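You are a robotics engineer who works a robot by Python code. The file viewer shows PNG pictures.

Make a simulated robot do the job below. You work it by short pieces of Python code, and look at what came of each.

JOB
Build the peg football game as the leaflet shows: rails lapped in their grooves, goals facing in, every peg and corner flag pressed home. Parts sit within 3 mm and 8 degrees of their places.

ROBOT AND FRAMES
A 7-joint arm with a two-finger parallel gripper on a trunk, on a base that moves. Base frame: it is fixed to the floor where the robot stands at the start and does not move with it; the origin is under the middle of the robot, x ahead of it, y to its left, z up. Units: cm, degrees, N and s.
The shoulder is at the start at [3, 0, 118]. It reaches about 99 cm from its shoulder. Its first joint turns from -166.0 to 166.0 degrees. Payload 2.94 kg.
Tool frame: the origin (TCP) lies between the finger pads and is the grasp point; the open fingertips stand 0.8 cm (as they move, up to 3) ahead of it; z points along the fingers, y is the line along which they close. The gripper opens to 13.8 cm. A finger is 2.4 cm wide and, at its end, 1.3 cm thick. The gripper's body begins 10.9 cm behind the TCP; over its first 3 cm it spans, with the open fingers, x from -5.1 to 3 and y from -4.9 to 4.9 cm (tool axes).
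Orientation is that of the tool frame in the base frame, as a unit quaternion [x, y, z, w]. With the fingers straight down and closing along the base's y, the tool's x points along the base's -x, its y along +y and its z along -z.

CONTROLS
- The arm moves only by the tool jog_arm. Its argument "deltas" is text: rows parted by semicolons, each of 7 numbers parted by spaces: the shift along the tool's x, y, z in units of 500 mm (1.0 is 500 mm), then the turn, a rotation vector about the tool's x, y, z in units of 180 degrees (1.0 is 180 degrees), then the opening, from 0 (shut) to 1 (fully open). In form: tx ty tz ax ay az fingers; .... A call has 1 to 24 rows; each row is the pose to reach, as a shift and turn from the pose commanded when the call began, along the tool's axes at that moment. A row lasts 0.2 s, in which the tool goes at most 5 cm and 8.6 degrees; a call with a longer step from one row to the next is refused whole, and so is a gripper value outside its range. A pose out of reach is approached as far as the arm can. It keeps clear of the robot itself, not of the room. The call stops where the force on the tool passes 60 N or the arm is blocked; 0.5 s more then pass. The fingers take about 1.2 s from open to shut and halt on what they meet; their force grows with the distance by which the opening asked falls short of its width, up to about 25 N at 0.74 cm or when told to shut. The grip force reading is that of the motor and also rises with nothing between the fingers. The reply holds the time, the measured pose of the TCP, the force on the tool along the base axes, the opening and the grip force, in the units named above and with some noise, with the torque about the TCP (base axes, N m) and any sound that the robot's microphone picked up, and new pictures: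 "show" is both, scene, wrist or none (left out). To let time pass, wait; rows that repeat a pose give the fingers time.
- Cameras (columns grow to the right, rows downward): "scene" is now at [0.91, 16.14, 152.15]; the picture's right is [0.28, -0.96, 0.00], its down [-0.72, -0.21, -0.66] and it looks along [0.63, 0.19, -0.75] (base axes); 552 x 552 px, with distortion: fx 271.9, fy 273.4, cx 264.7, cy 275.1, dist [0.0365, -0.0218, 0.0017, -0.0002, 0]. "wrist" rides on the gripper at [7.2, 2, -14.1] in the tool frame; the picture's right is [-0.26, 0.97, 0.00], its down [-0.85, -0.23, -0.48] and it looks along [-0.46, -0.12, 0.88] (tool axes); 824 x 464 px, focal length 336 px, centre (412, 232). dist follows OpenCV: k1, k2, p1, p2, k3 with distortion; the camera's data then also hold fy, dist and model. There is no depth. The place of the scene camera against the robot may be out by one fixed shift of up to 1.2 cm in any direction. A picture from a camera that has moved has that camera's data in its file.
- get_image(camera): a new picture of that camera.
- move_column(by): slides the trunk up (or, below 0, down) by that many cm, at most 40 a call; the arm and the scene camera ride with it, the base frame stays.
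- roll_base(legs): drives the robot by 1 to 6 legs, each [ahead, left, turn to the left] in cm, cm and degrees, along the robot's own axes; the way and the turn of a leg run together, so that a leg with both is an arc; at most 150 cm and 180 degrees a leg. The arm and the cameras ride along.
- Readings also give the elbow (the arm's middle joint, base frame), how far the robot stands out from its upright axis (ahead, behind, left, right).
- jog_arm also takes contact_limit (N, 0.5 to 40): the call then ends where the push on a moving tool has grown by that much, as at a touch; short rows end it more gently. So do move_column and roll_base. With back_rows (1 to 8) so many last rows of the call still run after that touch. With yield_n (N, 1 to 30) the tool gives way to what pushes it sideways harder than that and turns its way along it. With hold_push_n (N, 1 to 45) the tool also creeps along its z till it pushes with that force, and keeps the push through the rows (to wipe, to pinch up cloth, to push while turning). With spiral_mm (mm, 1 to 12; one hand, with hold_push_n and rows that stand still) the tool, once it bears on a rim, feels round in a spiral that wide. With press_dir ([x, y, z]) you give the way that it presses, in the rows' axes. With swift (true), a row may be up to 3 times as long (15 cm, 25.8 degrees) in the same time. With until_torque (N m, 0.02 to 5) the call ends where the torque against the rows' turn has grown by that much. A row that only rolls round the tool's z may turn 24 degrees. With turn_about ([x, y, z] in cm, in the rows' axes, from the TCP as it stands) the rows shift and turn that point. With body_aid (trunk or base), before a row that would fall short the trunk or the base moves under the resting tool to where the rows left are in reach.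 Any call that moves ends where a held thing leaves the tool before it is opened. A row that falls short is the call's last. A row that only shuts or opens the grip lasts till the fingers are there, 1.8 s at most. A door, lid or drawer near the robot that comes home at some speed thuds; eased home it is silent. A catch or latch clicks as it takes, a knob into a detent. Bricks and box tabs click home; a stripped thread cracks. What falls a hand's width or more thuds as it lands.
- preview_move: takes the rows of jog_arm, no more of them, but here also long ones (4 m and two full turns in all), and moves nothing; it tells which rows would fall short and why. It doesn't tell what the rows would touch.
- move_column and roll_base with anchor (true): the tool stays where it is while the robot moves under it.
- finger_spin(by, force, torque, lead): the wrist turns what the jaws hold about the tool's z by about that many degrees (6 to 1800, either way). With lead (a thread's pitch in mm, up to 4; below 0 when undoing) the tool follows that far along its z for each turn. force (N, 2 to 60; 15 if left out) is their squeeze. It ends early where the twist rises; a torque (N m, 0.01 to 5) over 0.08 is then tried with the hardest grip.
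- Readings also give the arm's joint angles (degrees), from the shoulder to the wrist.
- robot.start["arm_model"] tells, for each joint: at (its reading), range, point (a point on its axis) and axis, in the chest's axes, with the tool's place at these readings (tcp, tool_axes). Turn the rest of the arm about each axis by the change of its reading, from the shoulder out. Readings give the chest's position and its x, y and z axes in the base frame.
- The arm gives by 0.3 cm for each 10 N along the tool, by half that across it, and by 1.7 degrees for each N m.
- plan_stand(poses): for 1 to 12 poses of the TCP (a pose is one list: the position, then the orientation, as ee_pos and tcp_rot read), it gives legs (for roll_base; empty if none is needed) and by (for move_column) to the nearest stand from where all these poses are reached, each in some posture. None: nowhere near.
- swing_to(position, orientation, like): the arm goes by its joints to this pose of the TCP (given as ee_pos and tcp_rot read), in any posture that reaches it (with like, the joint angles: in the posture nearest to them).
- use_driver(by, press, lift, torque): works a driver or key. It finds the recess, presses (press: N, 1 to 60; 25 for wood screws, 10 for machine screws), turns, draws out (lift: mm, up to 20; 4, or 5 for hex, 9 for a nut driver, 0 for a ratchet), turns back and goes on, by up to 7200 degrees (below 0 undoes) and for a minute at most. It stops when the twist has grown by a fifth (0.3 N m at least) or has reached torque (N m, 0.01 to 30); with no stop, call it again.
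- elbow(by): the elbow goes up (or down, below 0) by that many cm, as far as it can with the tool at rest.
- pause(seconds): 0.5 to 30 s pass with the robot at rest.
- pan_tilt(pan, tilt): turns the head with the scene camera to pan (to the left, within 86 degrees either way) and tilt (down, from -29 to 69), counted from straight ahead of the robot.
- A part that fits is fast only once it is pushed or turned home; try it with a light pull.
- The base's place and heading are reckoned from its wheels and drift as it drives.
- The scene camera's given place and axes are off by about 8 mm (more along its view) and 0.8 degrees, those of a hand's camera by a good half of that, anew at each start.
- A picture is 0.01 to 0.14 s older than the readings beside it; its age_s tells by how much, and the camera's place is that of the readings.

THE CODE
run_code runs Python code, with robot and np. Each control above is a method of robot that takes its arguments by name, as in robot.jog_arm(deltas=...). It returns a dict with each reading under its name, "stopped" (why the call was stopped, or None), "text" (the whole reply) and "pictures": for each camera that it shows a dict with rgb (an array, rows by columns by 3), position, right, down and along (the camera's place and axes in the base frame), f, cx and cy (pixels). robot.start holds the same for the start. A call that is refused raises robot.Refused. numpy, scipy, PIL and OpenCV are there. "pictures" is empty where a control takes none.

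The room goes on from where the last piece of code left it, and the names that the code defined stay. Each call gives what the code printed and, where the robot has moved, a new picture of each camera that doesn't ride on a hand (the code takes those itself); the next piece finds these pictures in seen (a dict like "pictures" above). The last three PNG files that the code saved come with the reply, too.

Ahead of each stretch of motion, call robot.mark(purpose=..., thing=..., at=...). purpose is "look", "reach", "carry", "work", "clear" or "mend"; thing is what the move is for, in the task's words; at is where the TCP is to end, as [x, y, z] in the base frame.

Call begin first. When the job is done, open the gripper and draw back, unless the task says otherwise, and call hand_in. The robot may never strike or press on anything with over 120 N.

Request:
begin()

```text
The code runs in /workdir/runs/start0.
t: 0.0
ee_pos: [34.98, 25.54, 107.97]
tcp_rot: [0.0, 1.0, 0.0, 0.0]
wrist_force: [-0.6, -0.5, 0.0]
moment: [-0.01, -0.03, -0.01]
finger_gap: 13.8
gripper_force: 0.1
joint angles: [-51.2, 11.5, -14.0, 114.1, 3.4, 54.8, 35.5]
elbow: [10.16, 7.62, 152.39]
trunk travel left (down, up): [-40.0, 5.4]
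robot x, y, heading: [-0.23, 0.49, 0.3]
stands out: [40.1, 28.3, 34.8, 28.3]
chest position: [0.06, -0.08, 117.93]
chest axes: [[1.0, 0.0, 0.0], [0.0, 1.0, 0.0], [0.0, 0.0, 1.0]]
head pan, tilt: [16.5, 48.8]
at 0 s; pictures: scene
```

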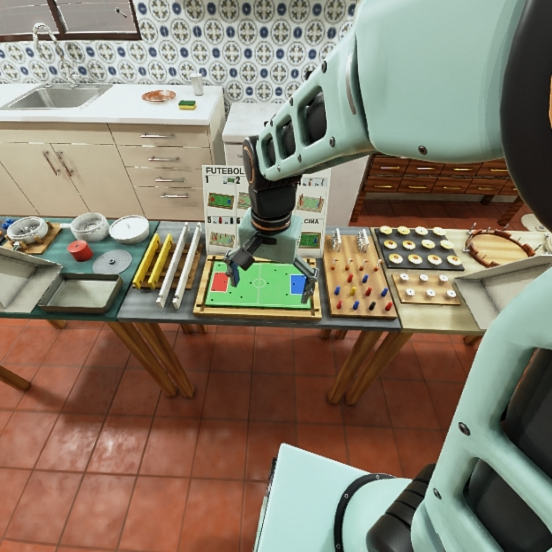

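```python
import numpy as np, cv2, json
from PIL import Image
print({k:(v if k not in ('pictures',) else list(v.keys())) for k,v in robot.start.items() if k!='text'})
s=robot.get_image(camera='scene')
w=robot.get_image(camera='wrist')
print(w.keys())
for r in (s,w):
    for k,p in r['pictures'].items():
        print(k,{a:b for a,b in p.items() if a!='rgb'})
S0=s['pictures']['scene']; W0=w['pictures']['wrist']
Image.fromarray(W0['rgb']).resize((1648,928),Image.LANCZOS).save('w0.png')
Image.fromarray(S0['rgb'][150:350,110:430]).resize((1600,1000),Image.LANCZOS).save('s0.png')
```

```text
{'stopped': None, 't': 0.0, 'ee_pos': [34.98, 25.54, 107.97], 'tcp_rot': [0.0, 1.0, 0.0, 0.0], 'wrist_force': [-0.6, -0.5, 0.0], 'moment': [-0.01, -0.03, -0.01], 'finger_gap': 13.8, 'gripper_force': 0.1, 'joint angles': [-51.2, 11.5, -14.0, 114.1, 3.4, 54.8, 35.5], 'elbow': [10.16, 7.62, 152.39], 'trunk travel left (down, up)': [-40.0, 5.4], 'robot x, y, heading': [-0.23, 0.49, 0.3], 'stands out': [40.1, 28.3, 34.8, 28.3], 'chest position': [0.06, -0.08, 117.93], 'chest axes': [[1.0, 0.0, 0.0], [0.0, 1.0, 0.0], [0.0, 0.0, 1.0]], 'head pan, tilt': [16.5, 48.8], 'pictures': ['scene', 'wrist'], 'arm_model': {'at': [-51.2, 11.45, -13.98, 114.13, 3.37, 54.8, 35.53], 'range': [[-164.0, 164.0], [-84.0, 118.0], [-147.0, 147.0], [2.0, 147.0], [-164.0, 164.0], [-115.0, 115.0], [-172.0, 172.0]], 'point': [[3.0, 0.0, -14.0], [3.0, 0.0, 0.0], [4.34, 1.67, 10.58], [10.16, 7.59, 34.62], [19.09, 14.22, 30.96], [34.92, 25.52, 17.24], [34.92, 25.52, 10.24]], 'axis': [[0.0, 0.0, -1.0], [-0.7793, 0.6266, 0.0], [0.1244, 0.1547, 0.9801], [-0.6078, 0.7926, -0.048], [0.6649, 0.475, -0.5765], [-0.5812, 0.8137, 0.0001], [-0.0001, 0.0, -1.0]], 'slides': [False, False, False, False, False, False, False], 'tcp': [34.92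, 25.52, -9.96], 'tool_axes': [[-1.0, -0.0001, 0.0001], [-0.0001, 1.0, 0.0], [-0.0001, 0.0, -1.0]]}}
dict_keys(['stopped', 'text', 'taken', 'pictures'])
scene {'position': array([  0.91,  16.14, 152.15]), 'right': array([ 0.2838, -0.9589,  0.    ]), 'down': array([-0.7218, -0.2137, -0.6582]), 'along': array([ 0.6312,  0.1868, -0.7528]), 'f': 271.9, 'cx': 264.7, 'cy': 275.1, 'fy': 273.4, 'dist': array([ 0.0365, -0.0218,  0.0017, -0.0002,  0.    ]), 'model': 'radial', 'age_s': 0.134}
wrist {'position': array([ 27.58,  27.5 , 122.13]), 'right': array([2.611e-01, 9.653e-01, 1.000e-04]), 'down': array([ 0.849 , -0.2297,  0.4758]), 'along': array([ 0.4594, -0.1241, -0.8795]), 'f': 335.9, 'cx': 412.0, 'cy': 232.0, 'age_s': 0.129}
at 0 s; pictures: w0.png, s0.png
```

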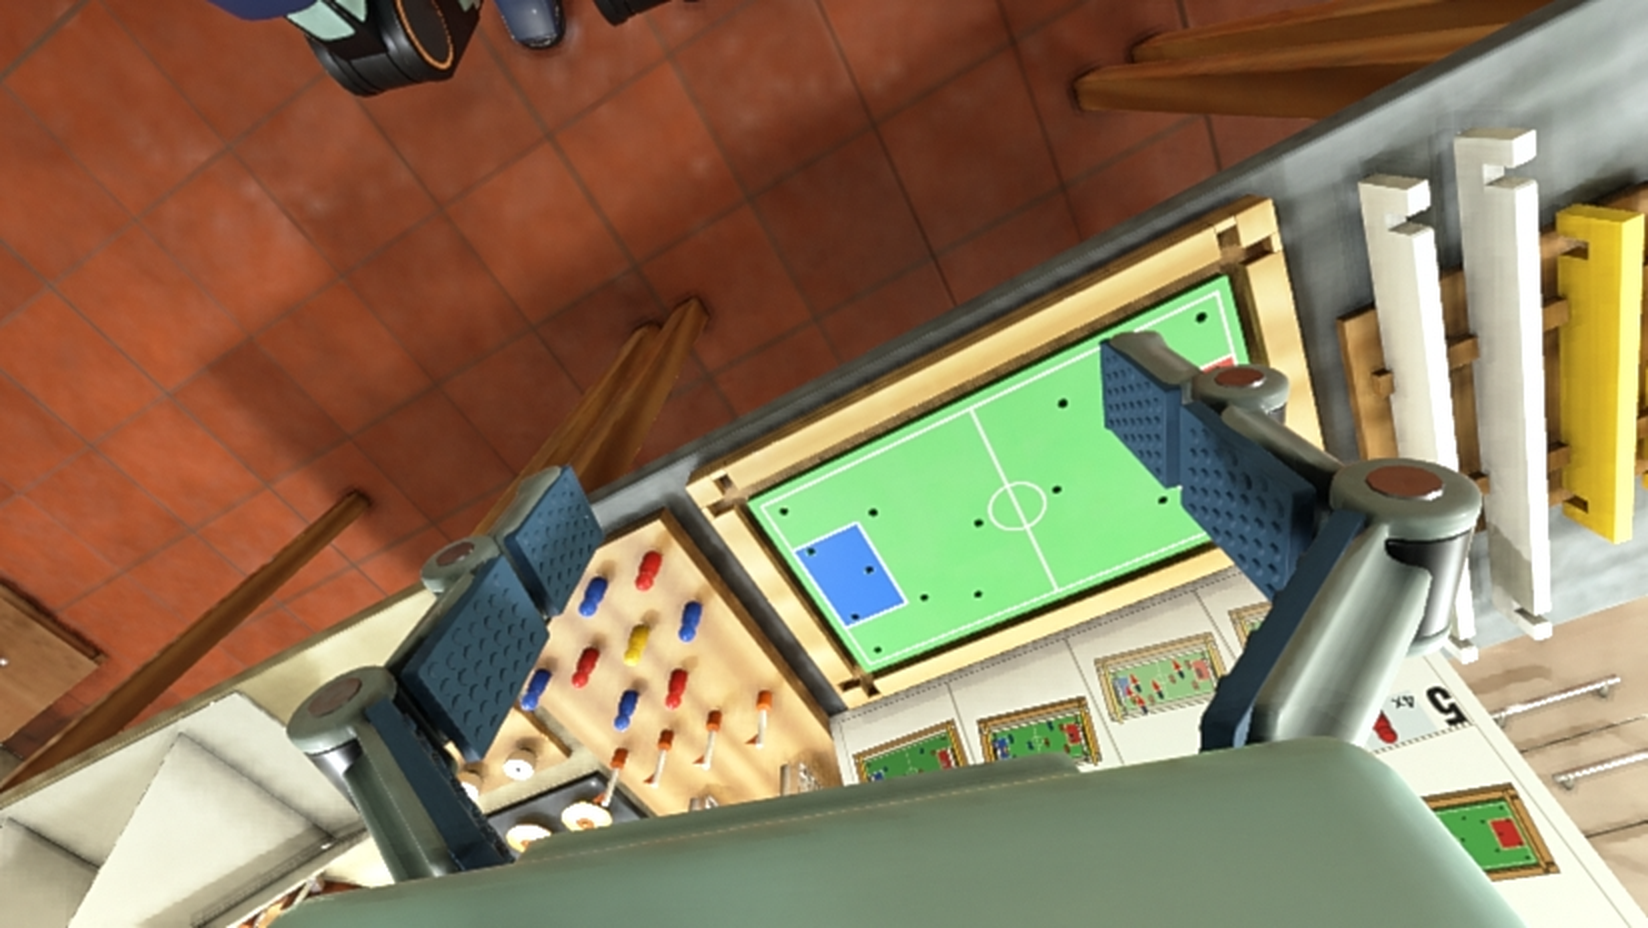

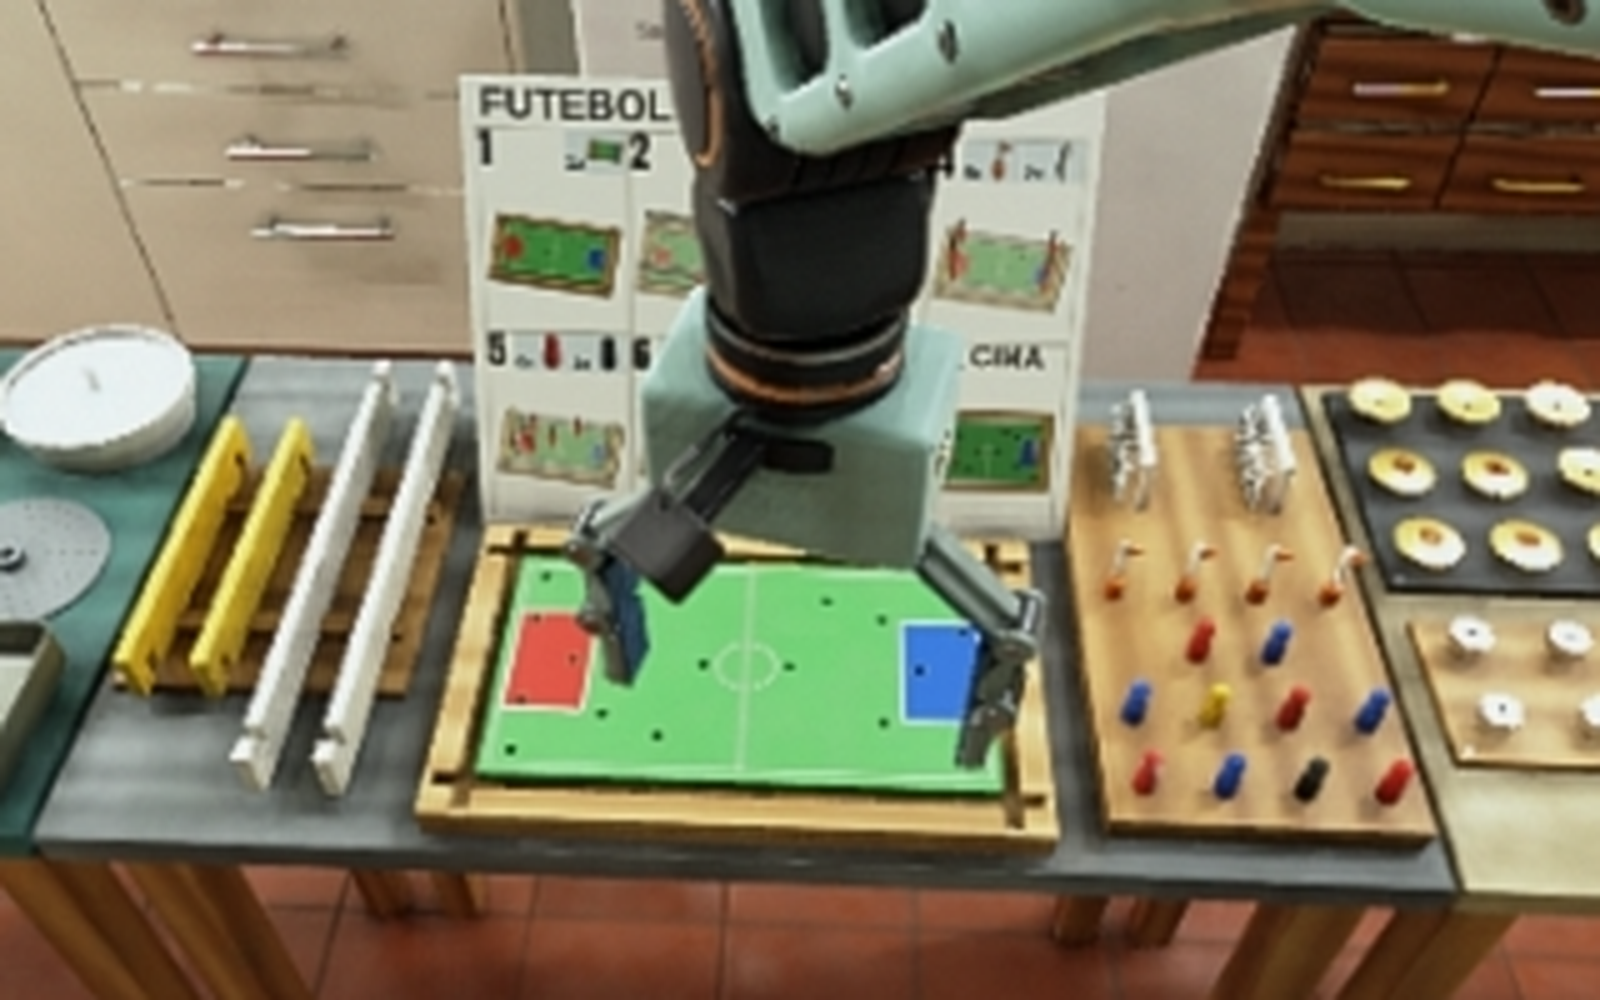

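```python
from scipy.spatial.transform import Rotation as Rot
from scipy.optimize import least_squares
np.set_printoptions(precision=2,suppress=True,linewidth=150)
def Kd(p):
    K=np.array([[p['f'],0,p['cx']],[0,p.get('fy',p['f']),p['cy']],[0,0,1.]])
    return K,np.array(p.get('dist',np.zeros(5)),float)
def Rc(p):
    M=np.array([p['right'],p['down'],p['along']],float).T
    u,_,v=np.linalg.svd(M); return u@v
def ray(p,uv):
    K,d=Kd(p)
    n=cv2.undistortPoints(np.array(uv,float).reshape(-1,1,2),K,d).reshape(-1,2)
    r=np.c_[n,np.ones(len(n))]@Rc(p).T
    return r/np.linalg.norm(r,axis=1,keepdims=True)
def proj(p,X):
    K,d=Kd(p); X=np.array(X,float).reshape(-1,3)
    Xc=(X-p['position'])@Rc(p)
    return cv2.projectPoints(Xc,np.zeros(3),np.zeros(3),K,d)[0].reshape(-1,2)
def onz(p,uv,z):
    r=ray(p,uv); t=(z-p['position'][2])/r[:,2]
    return p['position']+r*t[:,None]
def tri(obs):
    A=np.zeros((3,3));b=np.zeros(3)
    for p,uv in obs:
        r=ray(p,uv)[0]; M=np.eye(3)-np.outer(r,r); A+=M; b+=M@p['position']
    X=np.linalg.solve(A,b)
    return X,[float(np.round(np.linalg.norm(proj(p,X)[0]-uv),1)) for p,uv in obs]
sp=lambda x,y:((x+.5)/5-.5+110,(y+.5)/5-.5+150)
wp=lambda x,y:((x+.5)/2-.5,(y+.5)/2-.5)
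for a,b in [((510,749),(1201,317)),((657,736),(1063,403)),((703,664),(1056,489)),((789,666),(978,523)),((883,723),(873,512)),((919,670),(869,570)),((882,620),(924,597)),((826,602),(978,594))]:
    print(tri([(S0,sp(*a)),(W0,wp(*b))]))
```

```text
(array([43.96, 45.86, 83.83]), [0.5, 1.5])
(array([46.36, 37.05, 85.55]), [0.2, 0.5])
(array([50.13, 35.29, 88.62]), [0.0, 0.1])
(array([52.5 , 30.63, 87.12]), [0.4, 1.1])
(array([51.46, 24.3 , 84.93]), [0.6, 1.5])
(array([55.82, 23.02, 85.29]), [0.8, 1.9])
(array([59.15, 26.22, 85.32]), [0.9, 2.2])
(array([58.48, 29.83, 86.78]), [0.6, 1.5])
at 0 s; pictures: none, as the robot has not moved
```

```python
for n,a,b in [('peg red',(1148,760),(652,558)),('board nr',(1057,838),(686,484)),('board nl',(417,810),(1270,198)),('tray nl',(1108,825),(665,508)),('flag',(1113,590),(765,700)),('w rail',(245,752),(1530,132))]:
    print(n,tri([(S0,sp(*a)),(W0,wp(*b))]))
for z in (80,83,86):
    print(z)
    for n,a in [('leaf bl',(485,525)),('leaf br',(1065,535)),('board nl',(417,810)),('board nr',(1057,838)),('board fl',(487,528)),('board fr',(1025,542)),('table nl',(35,835)),('table nr',(1452,885)),('table fl',(248,358)),('table fr',(1300,388))]:
        print('  ',n,onz(S0,sp(*a),z)[0])
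print(ray(S0,sp(462,76)),ray(S0,sp(1105,92)))
```

```text
peg red (array([51.67,  8.74, 85.66]), [3.6, 8.0])
board nr (array([46.88, 12.75, 83.89]), [1.0, 2.2])
board nl (array([38.15, 49.24, 84.11]), [0.4, 1.3])
tray nl (array([49.25,  9.99, 82.57]), [1.9, 4.0])
flag (array([67.22, 11.96, 84.12]), [1.0, 2.3])
w rail (array([37.63, 59.6 , 86.58]), [0.3, 1.2])
80
   leaf bl [64.98 57.92 80.  ]
   leaf br [76.33 15.87 80.  ]
   board nl [40.47 51.37 80.  ]
   board nr [49.84 12.42 80.  ]
   board fl [64.73 57.64 80.  ]
   board fr [74.76 18.61 80.  ]
   table nl [32.27 73.07 80.  ]
   table nr [ 53.39 -10.73  80.  ]
   table fl [77.67 85.42 80.  ]
   table fr [98.89 -0.15 80.  ]
83
   leaf bl [62.32 56.18 83.  ]
   leaf br [73.19 15.88 83.  ]
   board nl [38.82 49.91 83.  ]
   board nr [47.81 12.58 83.  ]
   board fl [62.08 55.92 83.  ]
   board fr [71.69 18.51 83.  ]
   table nl [30.96 70.71 83.  ]
   table nr [51.21 -9.61 83.  ]
   table fl [74.48 82.54 83.  ]
   table fr [94.81  0.53 83.  ]
86
   leaf bl [59.66 54.45 86.  ]
   leaf br [70.06 15.89 86.  ]
   board nl [37.18 48.44 86.  ]
   board nr [45.77 12.73 86.  ]
   board fl [59.43 54.19 86.  ]
   board fr [68.62 18.41 86.  ]
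   table nl [29.66 68.34 86.  ]
   table nr [49.03 -8.49 86.  ]
   table fl [71.29 79.66 86.  ]
   table fr [90.74  1.21 86.  ]
[[ 0.78  0.45 -0.44]] [[ 0.89  0.04 -0.45]]
at 0 s; pictures: none, as the robot has not moved
```

```python
from scipy.spatial.transform import Slerp
from scipy.interpolate import PchipInterpolator, CubicSpline
YAW=14.0
def TB(u,v,z,yaw=None):
    a=np.radians(YAW if yaw is None else yaw); return np.array([u*np.cos(a)-v*np.sin(a),u*np.sin(a)+v*np.cos(a),z])
def BT(X,yaw=None):
    a=np.radians(YAW if yaw is None else yaw); X=np.array(X,float)
    return np.stack([X[...,0]*np.cos(a)+X[...,1]*np.sin(a),-X[...,0]*np.sin(a)+X[...,1]*np.cos(a),X[...,2]],-1)
DOWN=Rot.from_quat([0,1,0,0])
def Rdown(yaw): return Rot.from_euler('z',yaw,degrees=True)*DOWN
ST=dict(robot.start); GR=1.0; LOG=[]
def pose(): return np.array(ST['ee_pos'],float),Rot.from_quat(ST['tcp_rot'])
def upd(r,show=True):
    global ST
    ST=r; LOG.append({k:v for k,v in r.items() if k!='pictures'})
    if show:
        p,R=pose()
        print('t',r['t'],'stop',r['stopped'],'pos',p,'uv',BT(p),'eul',(R*DOWN.inv()).as_euler('xyz',degrees=True),'F',r['wrist_force'],'M',r['moment'],'gap',r['finger_gap'],r['gripper_force'],'q',r['joint angles'])
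        extra=[l for l in r['text'].split('\n') if not any(l.startswith(k) for k in ('t:','ee_pos','tcp_rot','wrist_force','moment','finger_gap','gripper_force','joint angles','elbow','trunk','robot x','stands','chest','head pan'))]
        if extra: print('   ',extra)
    return r
def rows_txt(poses):
    p0,R0=pose(); out=[]
    for p,R,g in poses:
        t=R0.inv().apply(np.array(p)-p0)/50.; a=(R0.inv()*R).as_rotvec()/np.pi
        out.append(' '.join('%.5f'%x for x in (*t,*a))+' %.4f'%np.clip(g,0,1))
    return '; '.join(out)
def plan(wps,step=4.2,astep=7.5,blend=4.0,ease=True,nmax=24):
    """wps: list of (pos,Rot or None,grip or None); corners are rounded by 'blend' cm"""
    p0,R0=pose(); P=[p0];Rs=[R0];G=[GR]
    for p,R,g in wps:
        P.append(np.array(p,float));Rs.append(Rs[-1] if R is None else R);G.append(G[-1] if g is None else g)
    L=[max(np.linalg.norm(P[i+1]-P[i])/step,np.degrees((Rs[i].inv()*Rs[i+1]).magnitude())/astep,1e-3) for i in range(len(P)-1)]
    S=np.r_[0,np.cumsum(L)]; sl=Slerp(S,Rot.concatenate(Rs)); P=np.array(P)
    def pos(s):
        q=np.array([np.interp(s,S,P[:,k]) for k in range(3)])
        for i in range(1,len(P)-1):
            d0=np.linalg.norm(P[i]-P[i-1]);d1=np.linalg.norm(P[i+1]-P[i])
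            if d0<1e-3 or d1<1e-3: continue
            b0=min(blend/d0,.5)*L[i-1]; b1=min(blend/d1,.5)*L[i]
            if S[i]-b0<s<S[i]+b1:
                A=P[i]+(P[i-1]-P[i])*b0/L[i-1];B=P[i]+(P[i+1]-P[i])*b1/L[i]
                t=.5*(s-S[i]+b0)/b0 if s<S[i] else .5+.5*(s-S[i])/b1
                q=(1-t)**2*A+2*t*(1-t)*P[i]+t*t*B
        return q
    for n in range(max(1,int(np.ceil(S[-1]))),200):
        w=np.ones(n)
        if ease and n>=4: w[0]=.5;w[-1]=.35;w[-2]=.75
        if w.sum()>=S[-1] or n>=nmax: break
    ss=np.minimum(np.cumsum(w)/w.sum()*S[-1],S[-1])
    return [(pos(s),sl(s),float(np.interp(s,S,G))) for s in ss]
def run(poses,show='wrist',quiet=False,**kw):
    global GR
    r=robot.jog_arm(deltas=rows_txt(poses),show=show,**kw) if show else robot.jog_arm(deltas=rows_txt(poses),**kw)
    GR=poses[-1][2]; return upd(r,not quiet)
def go(wps,show=None,step=4.2,astep=7.5,blend=4.0,**kw):
    return run(plan(wps,step,astep,blend),show=show,**kw)
def prev(wps,**k):
    r=robot.preview_move(deltas=rows_txt(plan(wps,**k))); print(r['text'])
PIC={}
def snap(name,cam='wrist',n=1):
    ps=[robot.get_image(camera=cam)['pictures'][cam] for _ in range(n)]
    p=dict(ps[-1]); p['rgb']=np.clip(np.mean([q['rgb'] for q in ps],0)+.5,0,255).astype(np.uint8)
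    p['tcp']=pose(); PIC[name]=p; return p
def save(p,fn,box=None,k=2,rot=False,pts=None):
    im=p['rgb'] if isinstance(p,dict) else p
    x0,y0,x1,y1=box if box else (0,0,im.shape[1],im.shape[0])
    im=cv2.resize(im[y0:y1,x0:x1],None,fx=k,fy=k,interpolation=cv2.INTER_CUBIC)
    if pts is not None:
        for x,y in np.array(pts).reshape(-1,2):
            cv2.drawMarker(im,(int(round((x-x0+.5)*k-.5)),int(round((y-y0+.5)*k-.5))),(255,0,255),cv2.MARKER_CROSS,9,1)
    if rot: im=im[::-1,::-1]
    Image.fromarray(np.ascontiguousarray(im)).save(fn)
# camera in tool frame
p_,R_=pose()
CAMT=R_.inv().apply(W0['position']-p_); CAMR=R_.inv()*Rot.from_matrix(Rc(W0)); print(CAMT,CAMR.as_matrix().T)
def tool_for_cam(cpos,along,right):
    along=np.array(along,float)/np.linalg.norm(along); right=np.array(right,float); right-=along*(right@along); right/=np.linalg.norm(right)
    R=Rot.from_matrix(np.array([right,np.cross(along,right),along]).T)*CAMR.inv()
    return np.array(cpos)-R.apply(CAMT),R
a=np.radians(68)
pL,RL=tool_for_cam(TB(57,18.6,108),TB(np.sin(a),0,-np.cos(a)),TB(0,1,0))
print(BT(pL),RL.as_matrix().T)
prev([(pL,RL,1)])
```

```text
[  7.4    1.96 -14.16] [[-0.26  0.97 -0.  ]
 [-0.85 -0.23 -0.48]
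 [-0.46 -0.12  0.88]]
[ 71.92  18.64 101.97] [[-0.66 -0.43 -0.62]
 [-0.43  0.89 -0.17]
 [ 0.62  0.15 -0.77]]
every row is in reach
at 0 s; pictures: scene
```

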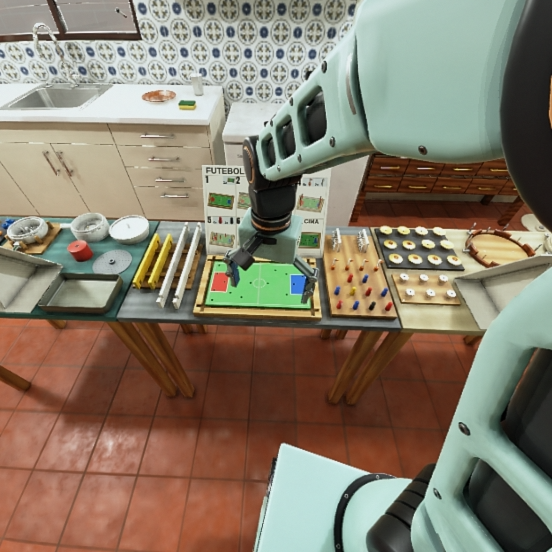

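```python
robot.mark(purpose='look',thing='leaflet',at=[float(x) for x in pL])
a=np.radians(42)
pM,RM=tool_for_cam(TB(46,18.6,114),TB(np.sin(a),0,-np.cos(a)),TB(0,1,0))
go([(pM,RM,1)])
A=snap('mid',n=4)
go([(pL,RL,1)])
B=snap('leaf',n=6)
save(A,'a.png',rot=True); save(B,'b.png',rot=True)
```

```text
t 1.7 stop None pos [ 50.6   31.65 102.38] uv [ 56.75  18.47 102.38] eul [ -3.46 -13.12  29.45] F [-0.3, 0.3, -0.2] M [0.03, -0.03, 0.01] gap 13.8 0.1 q [-42.4, 31.0, -8.5, 96.5, -0.8, 40.1, 7.2]
    ["joints allow a turn about the tool's z of: [210.0, -220.0]"]
t 3.4 stop None pos [ 64.92  35.67 101.7 ] uv [ 71.62  18.9  101.7 ] eul [-12.49 -37.42  33.76] F [0.6, 0.0, -0.1] M [0.0, -0.02, 0.04] gap 13.8 0.0 q [-48.2, 42.7, -19.5, 89.1, -8.5, 13.3, 16.0]
    ["joints allow a turn about the tool's z of: [220.0, -230.0]"]
at 3 s; pictures: scene, a.png, b.png
```

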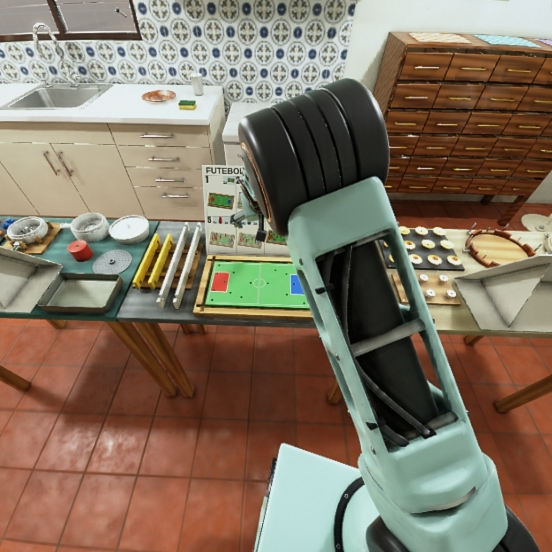

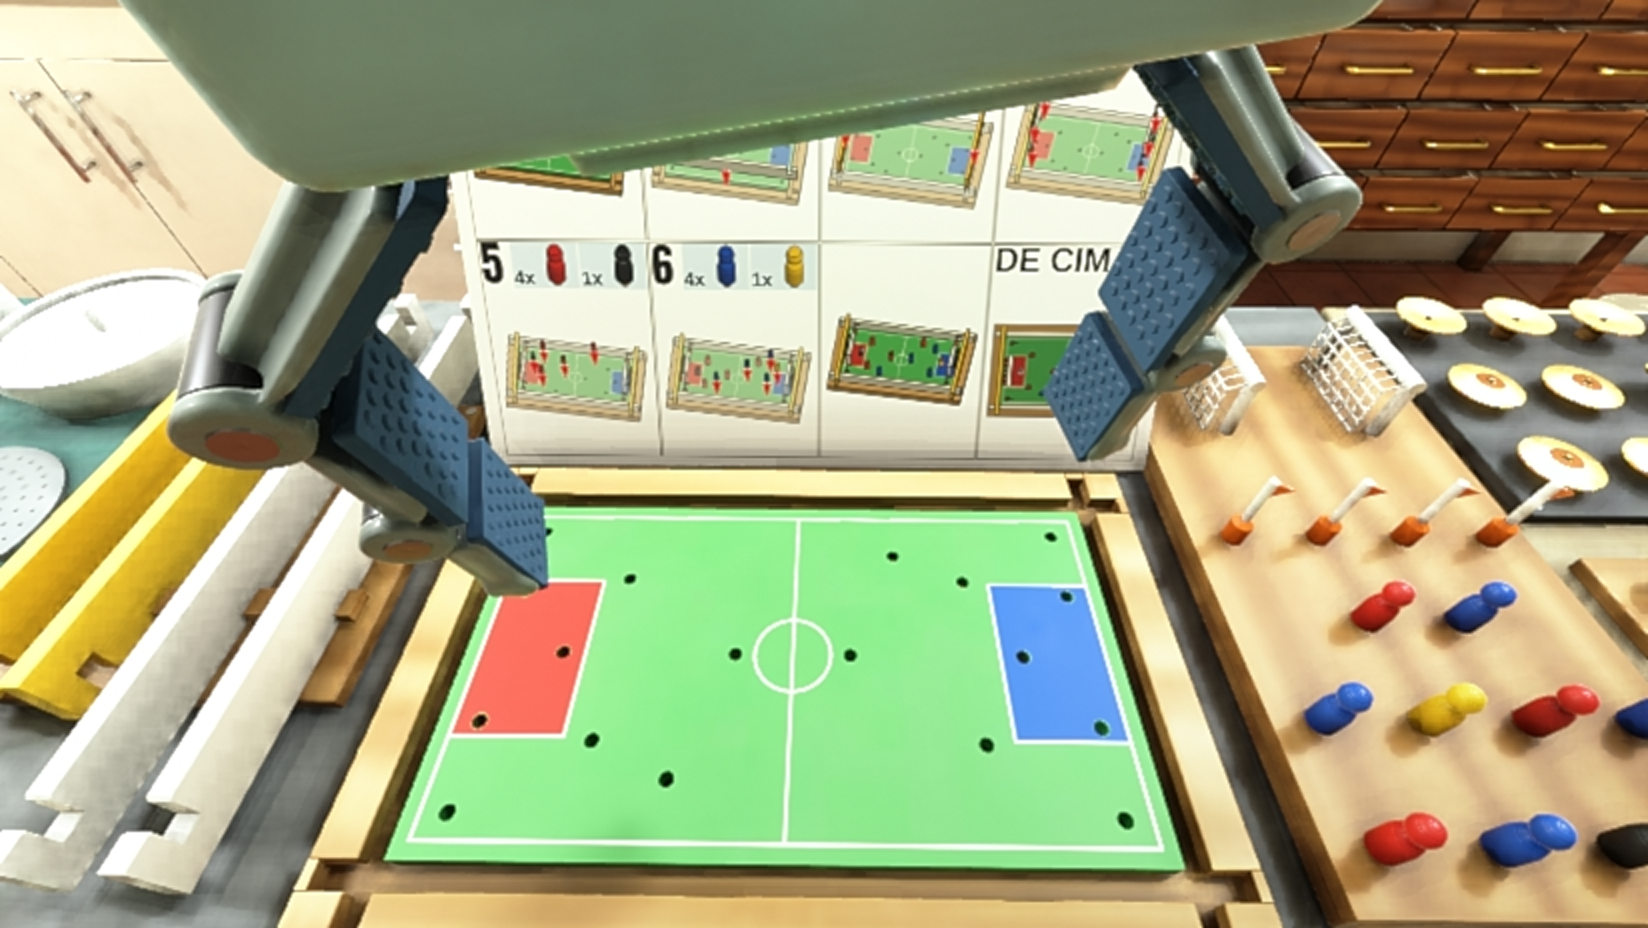

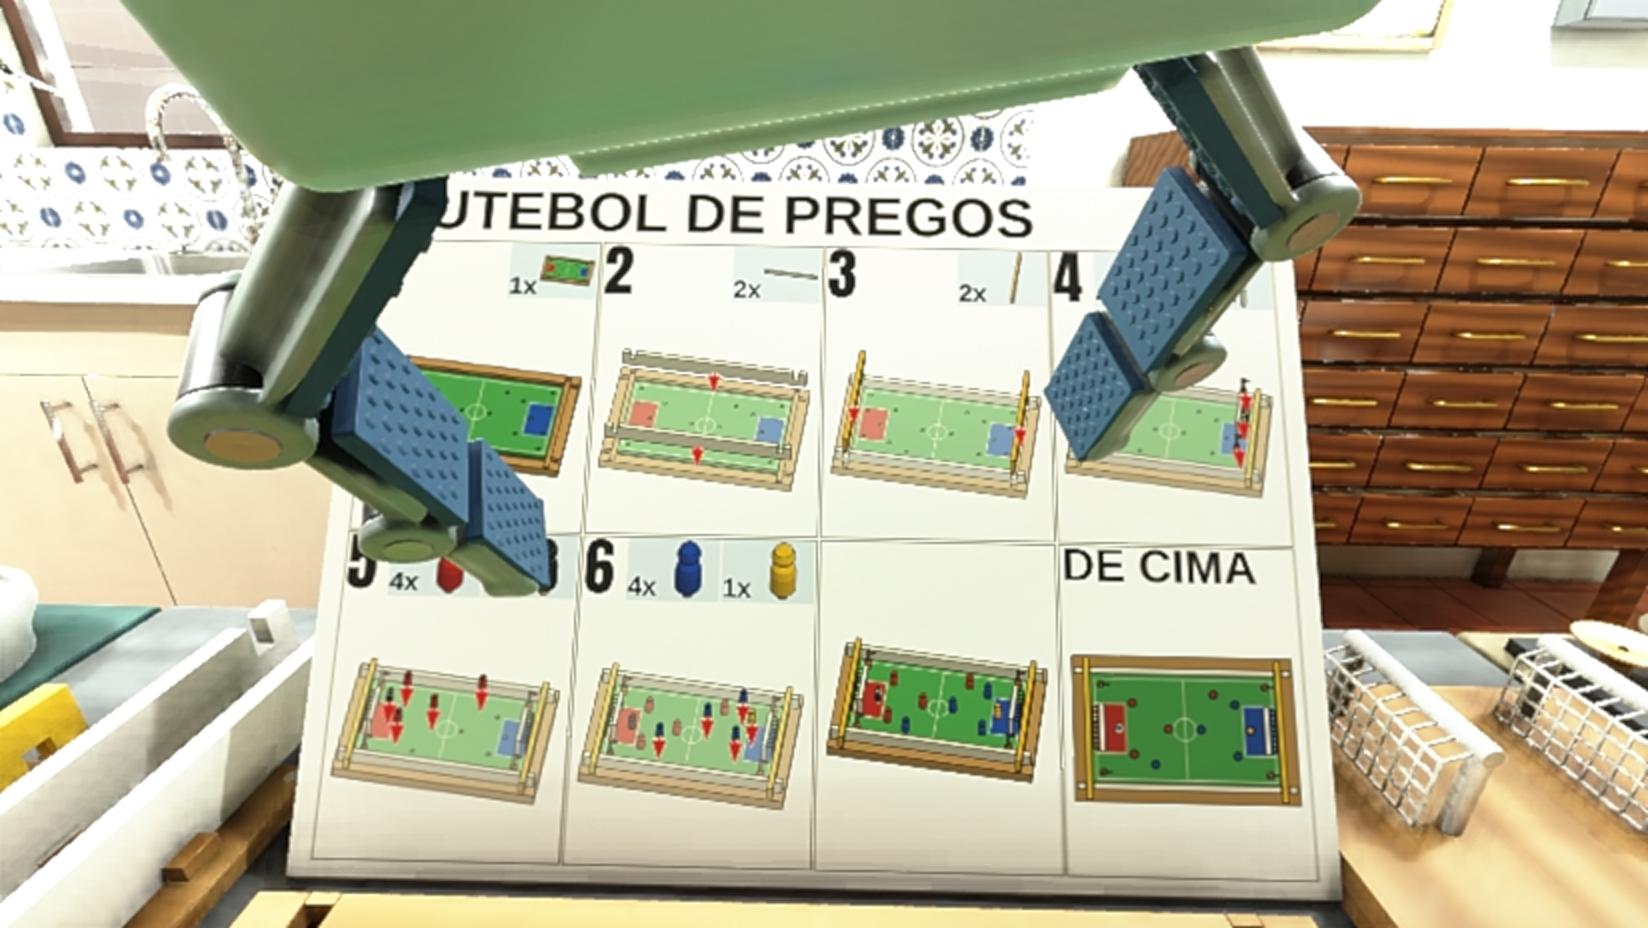

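```python
def rb(x0,y0,x1,y1): return (int(824-x1/2),int(464-y1/2),int(824-x0/2),int(464-y0/2))
B=snap('leaf',n=16)
save(B,'a.png',box=rb(1050,630,1320,820),k=11,rot=True)
save(B,'b.png',box=rb(810,620,1070,800),k=11,rot=True)
save(B,'c.png',box=rb(320,640,820,820),k=7,rot=True)
SL=snap('sceneL','scene',n=8)
```

```text
at 3 s; pictures: a.png, b.png, c.png
```

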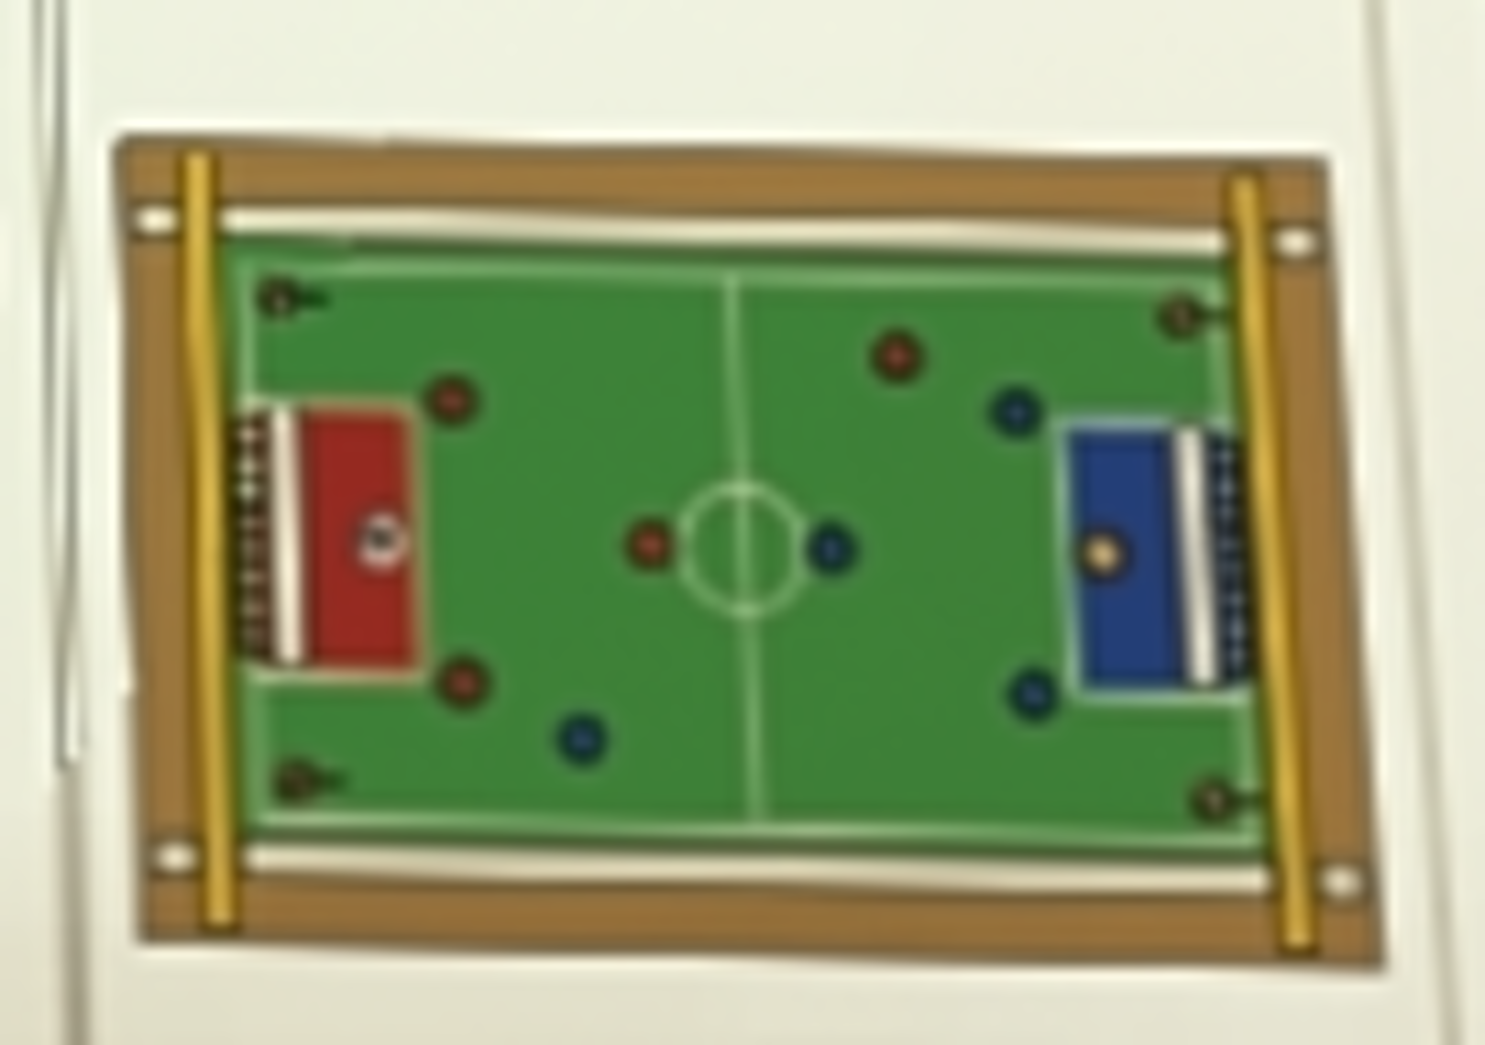

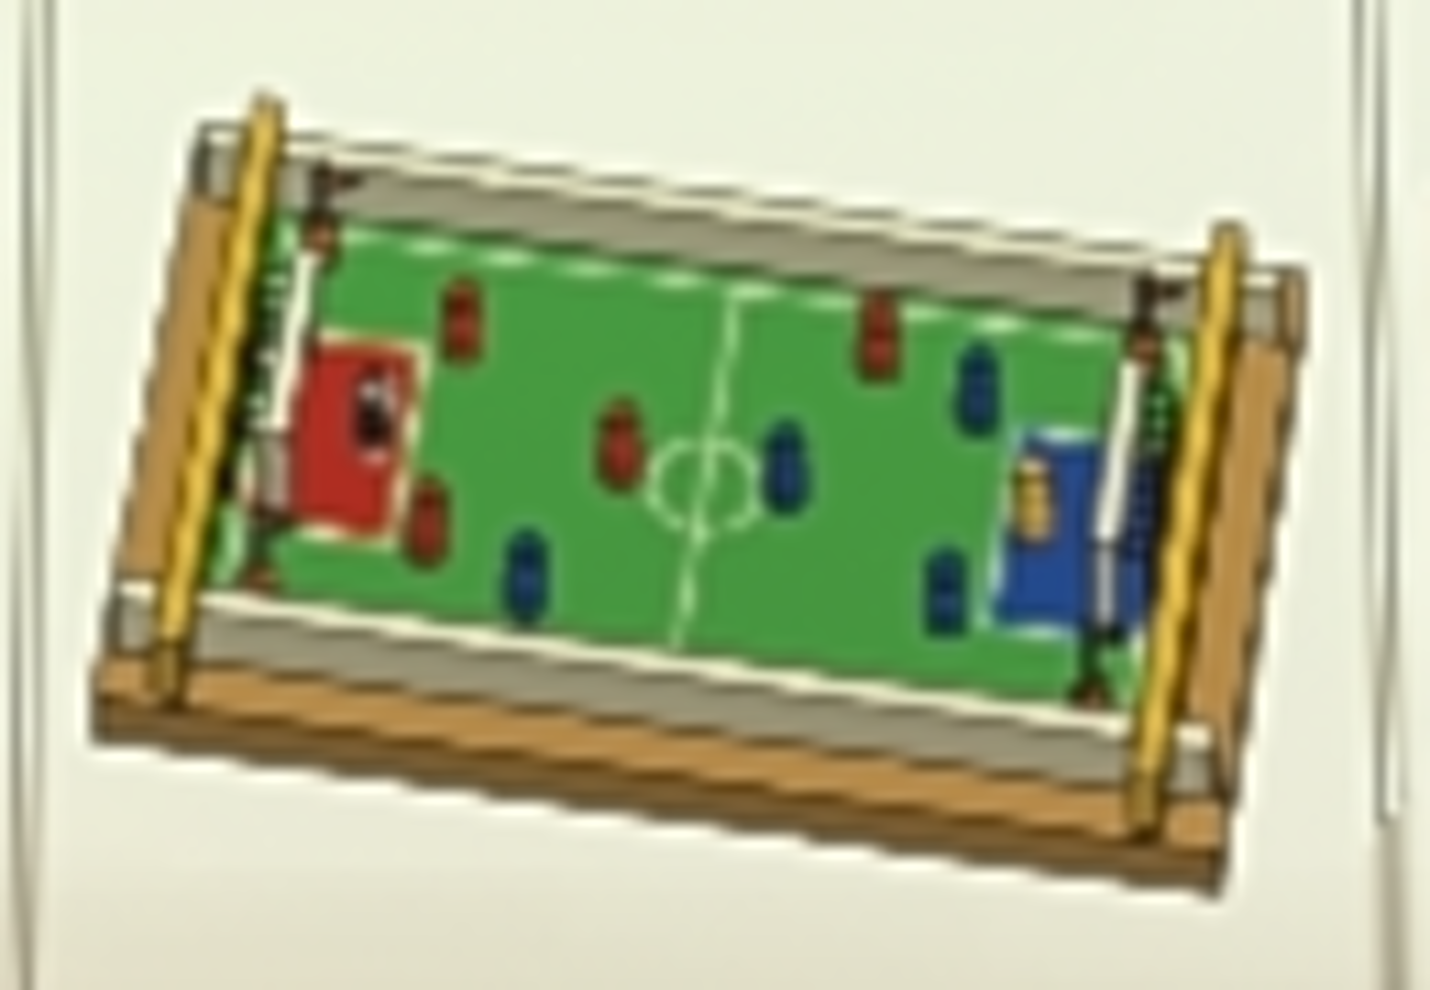

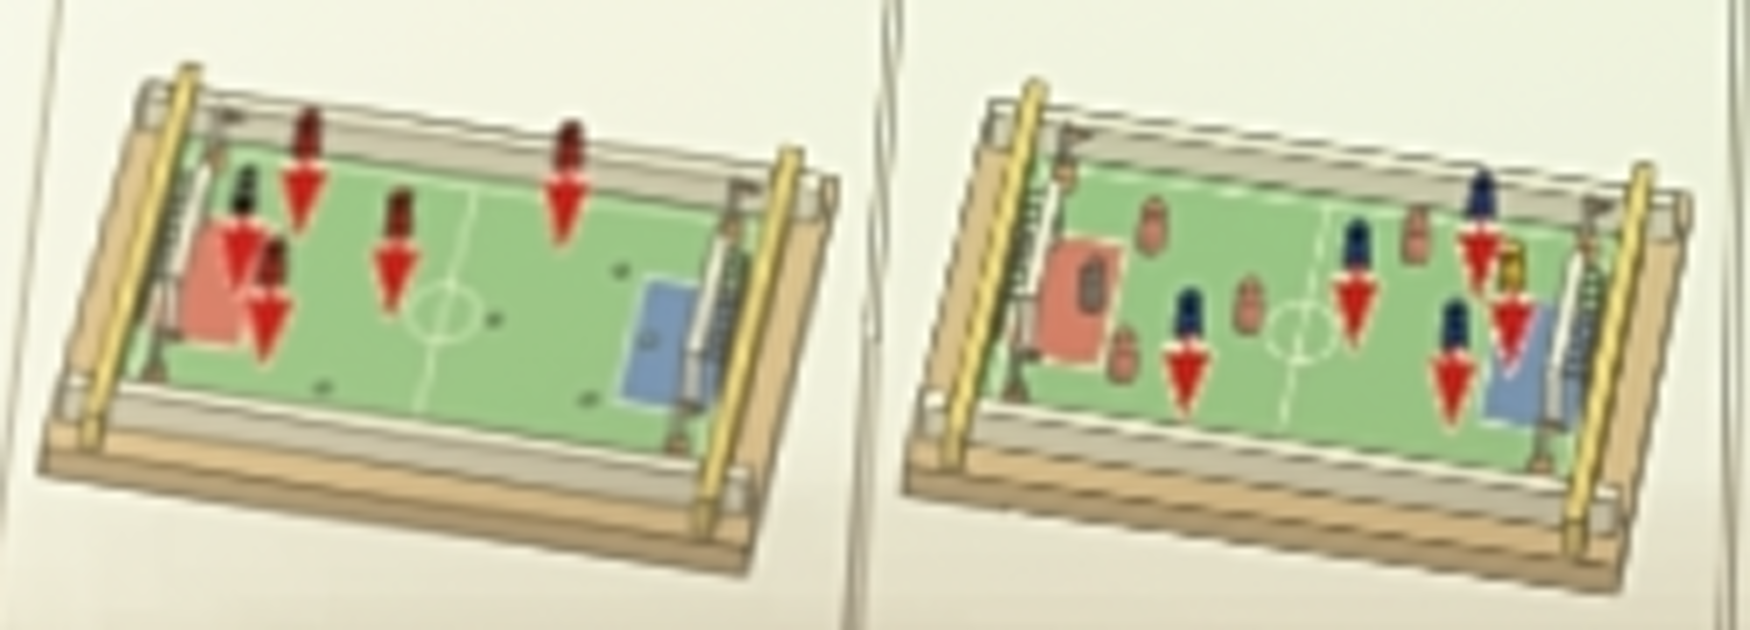

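```python
W0['tcp']=(np.array(robot.start['ee_pos']),Rot.from_quat(robot.start['tcp_rot'])); PIC['w0']=W0; PIC['s0']=S0
rp=lambda x,y:(823-((x+.5)/2-.5),463-((y+.5)/2-.5))
def blob(p,uv,r=6):
    im=p['rgb'].astype(float); g=im.max(2)
    x,y=uv
    for it in range(3):
        xi,yi=int(round(x)),int(round(y))
        if xi-r<0 or yi-r<0 or xi+r>=g.shape[1] or yi+r>=g.shape[0]: return None
        s=g[yi-r:yi+r+1,xi-r:xi+r+1]; Y,X=np.mgrid[yi-r:yi+r+1,xi-r:xi+r+1]
        bg=np.median(np.r_[s[0],s[-1],s[:,0],s[:,-1]]); lo=s.min()
        w=np.clip((bg*.85+lo*.15-s)/((bg-lo)*.45),0,1)*(((X-x)**2+(Y-y)**2)<=r*r)
        if w.sum()<=0: return None
        x,y=(w*X).sum()/w.sum(),(w*Y).sum()/w.sum()
    return np.array([x,y]),w.sum()
OBS={}
mid=dict(FNL=(447,812),FNR=(1126,820),FFR=(1050,537),GLN=(479,720),GRN=(1101,728),GRF=(1066,597),KL=(563,652),KR=(1022,657),DLN=(591,740),DLF=(629,579),DRN=(986,745),DRF=(962,582),CL=(735,654),CR=(850,655),AL=(666,779),AR=(892,556))
w0=dict(FNL=(1201,317),AL=(1063,403),CL=(1056,489),CR=(978,523),DRN=(873,512),KR=(869,570),DRF=(924,597),AR=(978,594),FNR=(784,512),GRN=(811,551),GRF=(855,617),FFR=(878,650),DLF=(1163,500))
for k,v in mid.items():
    b=blob(PIC['mid'],rp(*v),7); OBS[('mid',k)]=b[0]; print(k,b,end='; ')
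for k,v in w0.items(): OBS[('w0',k)]=blob(W0,wp(*v),5)[0]
print()
for k in w0:
    X,e=tri([(PIC['mid'],OBS[('mid',k)]),(W0,OBS[('w0',k)])]); print(k,BT(X),e)
for n in ('w0','mid','leaf'):
    p=PIC[n]; t,R=p['tcp']; print(n,R.inv().apply(p['position']-t),(CAMR.inv()*R.inv()*Rot.from_matrix(Rc(p))).as_rotvec(degrees=True))
save(SL,'a.png',box=(120,210,320,330),k=8)
```

```text
FNL (array([599.78,  57.29]), np.float64(52.574074074074076)); FNR (array([260.66,  53.18]), np.float64(52.797008547008545)); FFR (array([298.08, 194.94]), np.float64(20.61977573904179)); GLN (array([583.69, 102.94]), np.float64(37.92753623188405)); GRN (array([272.77,  99.3 ]), np.float64(44.8719806763285)); GRF (array([290.26, 165.18]), np.float64(26.31351069379238)); KL (array([541.79, 137.4 ]), np.float64(30.606060606060602)); KR (array([311.96, 134.84]), np.float64(32.79714576962284)); DLN (array([527.59,  93.24]), np.float64(42.31464174454828)); DLF (array([508.43, 173.98]), np.float64(23.423642820903098)); DRN (array([330.11,  90.91]), np.float64(42.17444981213097)); DRF (array([342.26, 172.31]), np.float64(23.55555555555555)); CL (array([455.75, 136.39]), np.float64(31.47368421052632)); CR (array([398.34, 135.73]), np.float64(31.633491311216424)); AL (array([490.28,  73.78]), np.float64(46.89789789789789)); AR (array([377.16, 185.24]), np.float64(20.393393393393392)); 
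FNL [53.97 34.05 83.58] [3.3, 2.6]
AL [55.41 25.2  83.16] [3.1, 2.3]
CL [61.3  22.71 83.05] [2.6, 2.0]
CR [61.6  16.99 82.39] [2.4, 1.8]
DRN [57.35 10.76 81.99] [2.1, 1.4]
KR [61.96  8.07 81.57] [1.7, 1.1]
DRF [66.73 10.45 81.14] [1.7, 1.2]
AR [68.16 14.32 81.58] [2.0, 1.5]
FNR [54.11  5.32 82.11] [2.0, 1.2]
GRN [58.21  5.14 81.79] [1.7, 1.1]
GRF [65.77  4.82 81.19] [1.3, 0.9]
FFR [70.31  4.53 80.56] [0.9, 0.6]
DLF [65.2  28.57 83.66] [2.5, 2.2]
w0 [  7.4    1.96 -14.16] [ 0. -0.  0.]
mid [  7.27   2.1  -13.95] [-0.06 -0.09  0.07]
leaf [  7.29   1.79 -14.03] [-0.14 -0.05  0.11]
at 3 s; pictures: a.png
```

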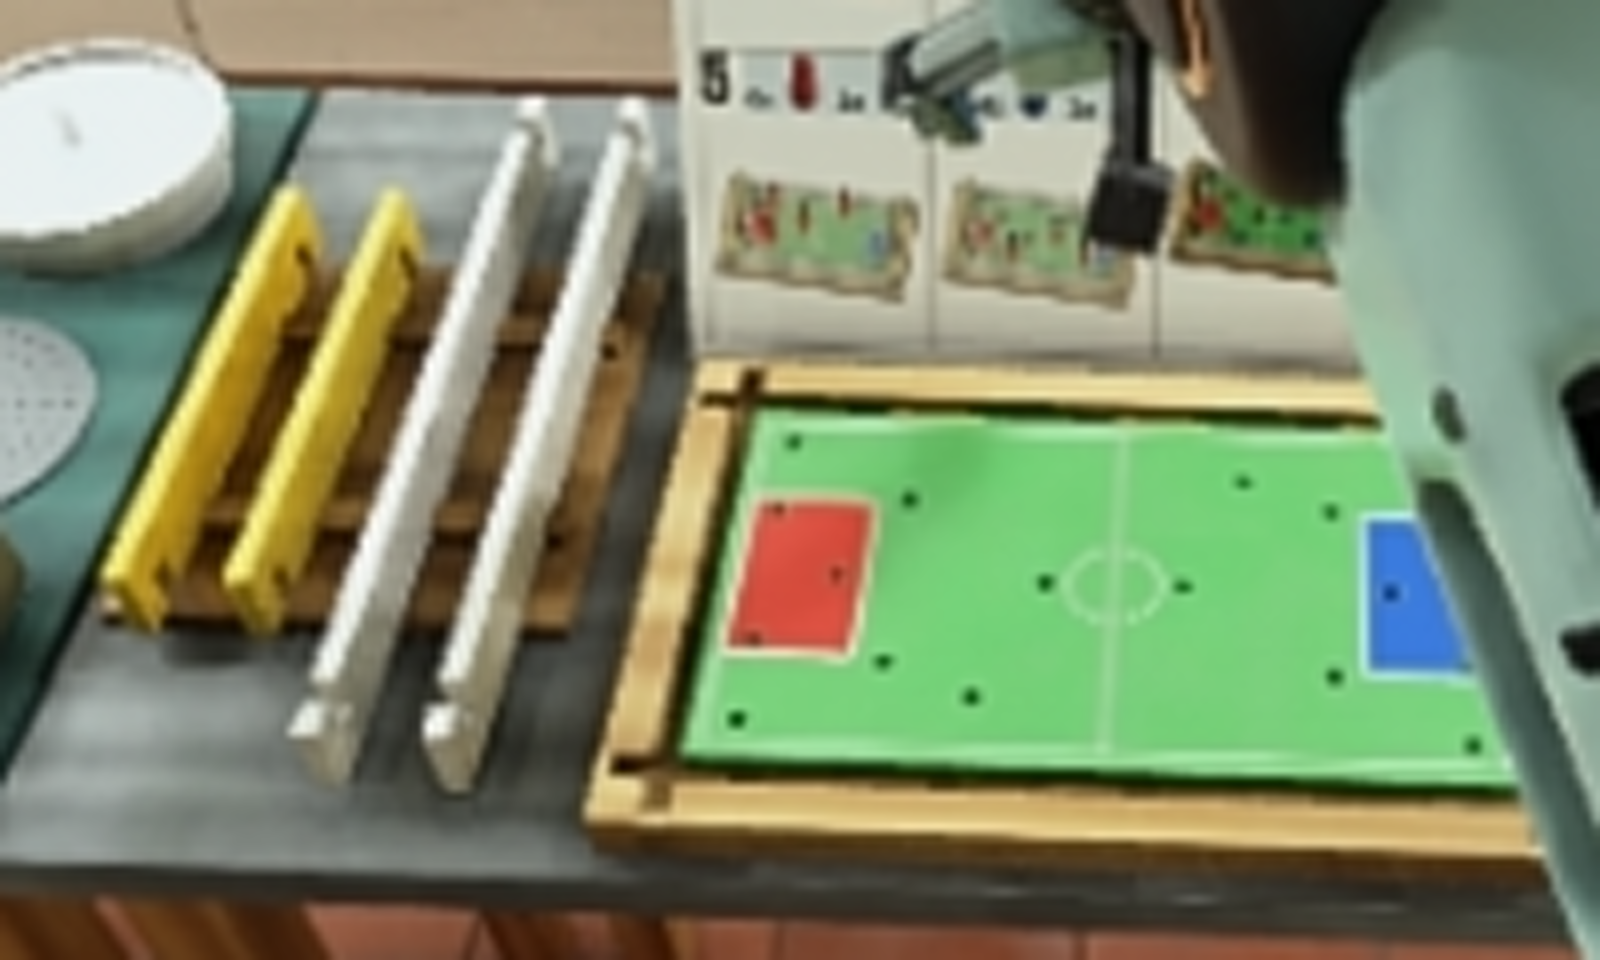

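```python
np.set_printoptions(precision=3)
for i in range(4):
    r=robot.get_image(camera='wrist'); p=r['pictures']['wrist']; print(p['position'],p['right'],p['along'],p['age_s'])
print(r['text'],r['taken'])
print(repr(p['position']),repr(p['right'].tolist()))
print(ST['text'])
print(robot.start['pictures']['wrist']['position'], W0['position'])
```

```text
[ 50.73  31.93 107.84] [-0.244  0.97  -0.006] [ 0.898  0.224 -0.379] 0.108
[ 50.73  31.93 107.84] [-0.244  0.97  -0.006] [ 0.898  0.224 -0.379] 0.108
[ 50.73  31.93 107.84] [-0.244  0.97  -0.006] [ 0.898  0.224 -0.379] 0.108
[ 50.73  31.93 107.84] [-0.244  0.97  -0.006] [ 0.898  0.224 -0.379] 0.108
taken 
array([ 50.73,  31.93, 107.84]) [-0.2445, 0.9696, -0.0057]
t: 3.4
ee_pos: [64.92, 35.67, 101.7]
tcp_rot: [-0.24, 0.911, -0.006, 0.335]
wrist_force: [0.6, 0.0, -0.1]
moment: [0.0, -0.02, 0.04]
finger_gap: 13.8
gripper_force: 0.0
joint angles: [-48.2, 42.7, -19.5, 89.1, -8.5, 13.3, 16.0]
elbow: [21.65, 19.26, 142.1]
joints allow a turn about the tool's z of: [220.0, -230.0]
trunk travel left (down, up): [-40.0, 5.4]
robot x, y, heading: [-0.23, 0.49, 0.3]
stands out: [69.9, 28.3, 43.5, 28.3]
chest position: [0.06, -0.09, 117.93]
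chest axes: [[1.0, 0.0, 0.0], [0.0, 1.0, 0.0001], [0.0, -0.0001, 1.0]]
head pan, tilt: [16.5, 48.8]
[ 27.58  27.5  122.13] [ 27.58  27.5  122.13]
at 3 s; pictures: none, as the robot has not moved
```

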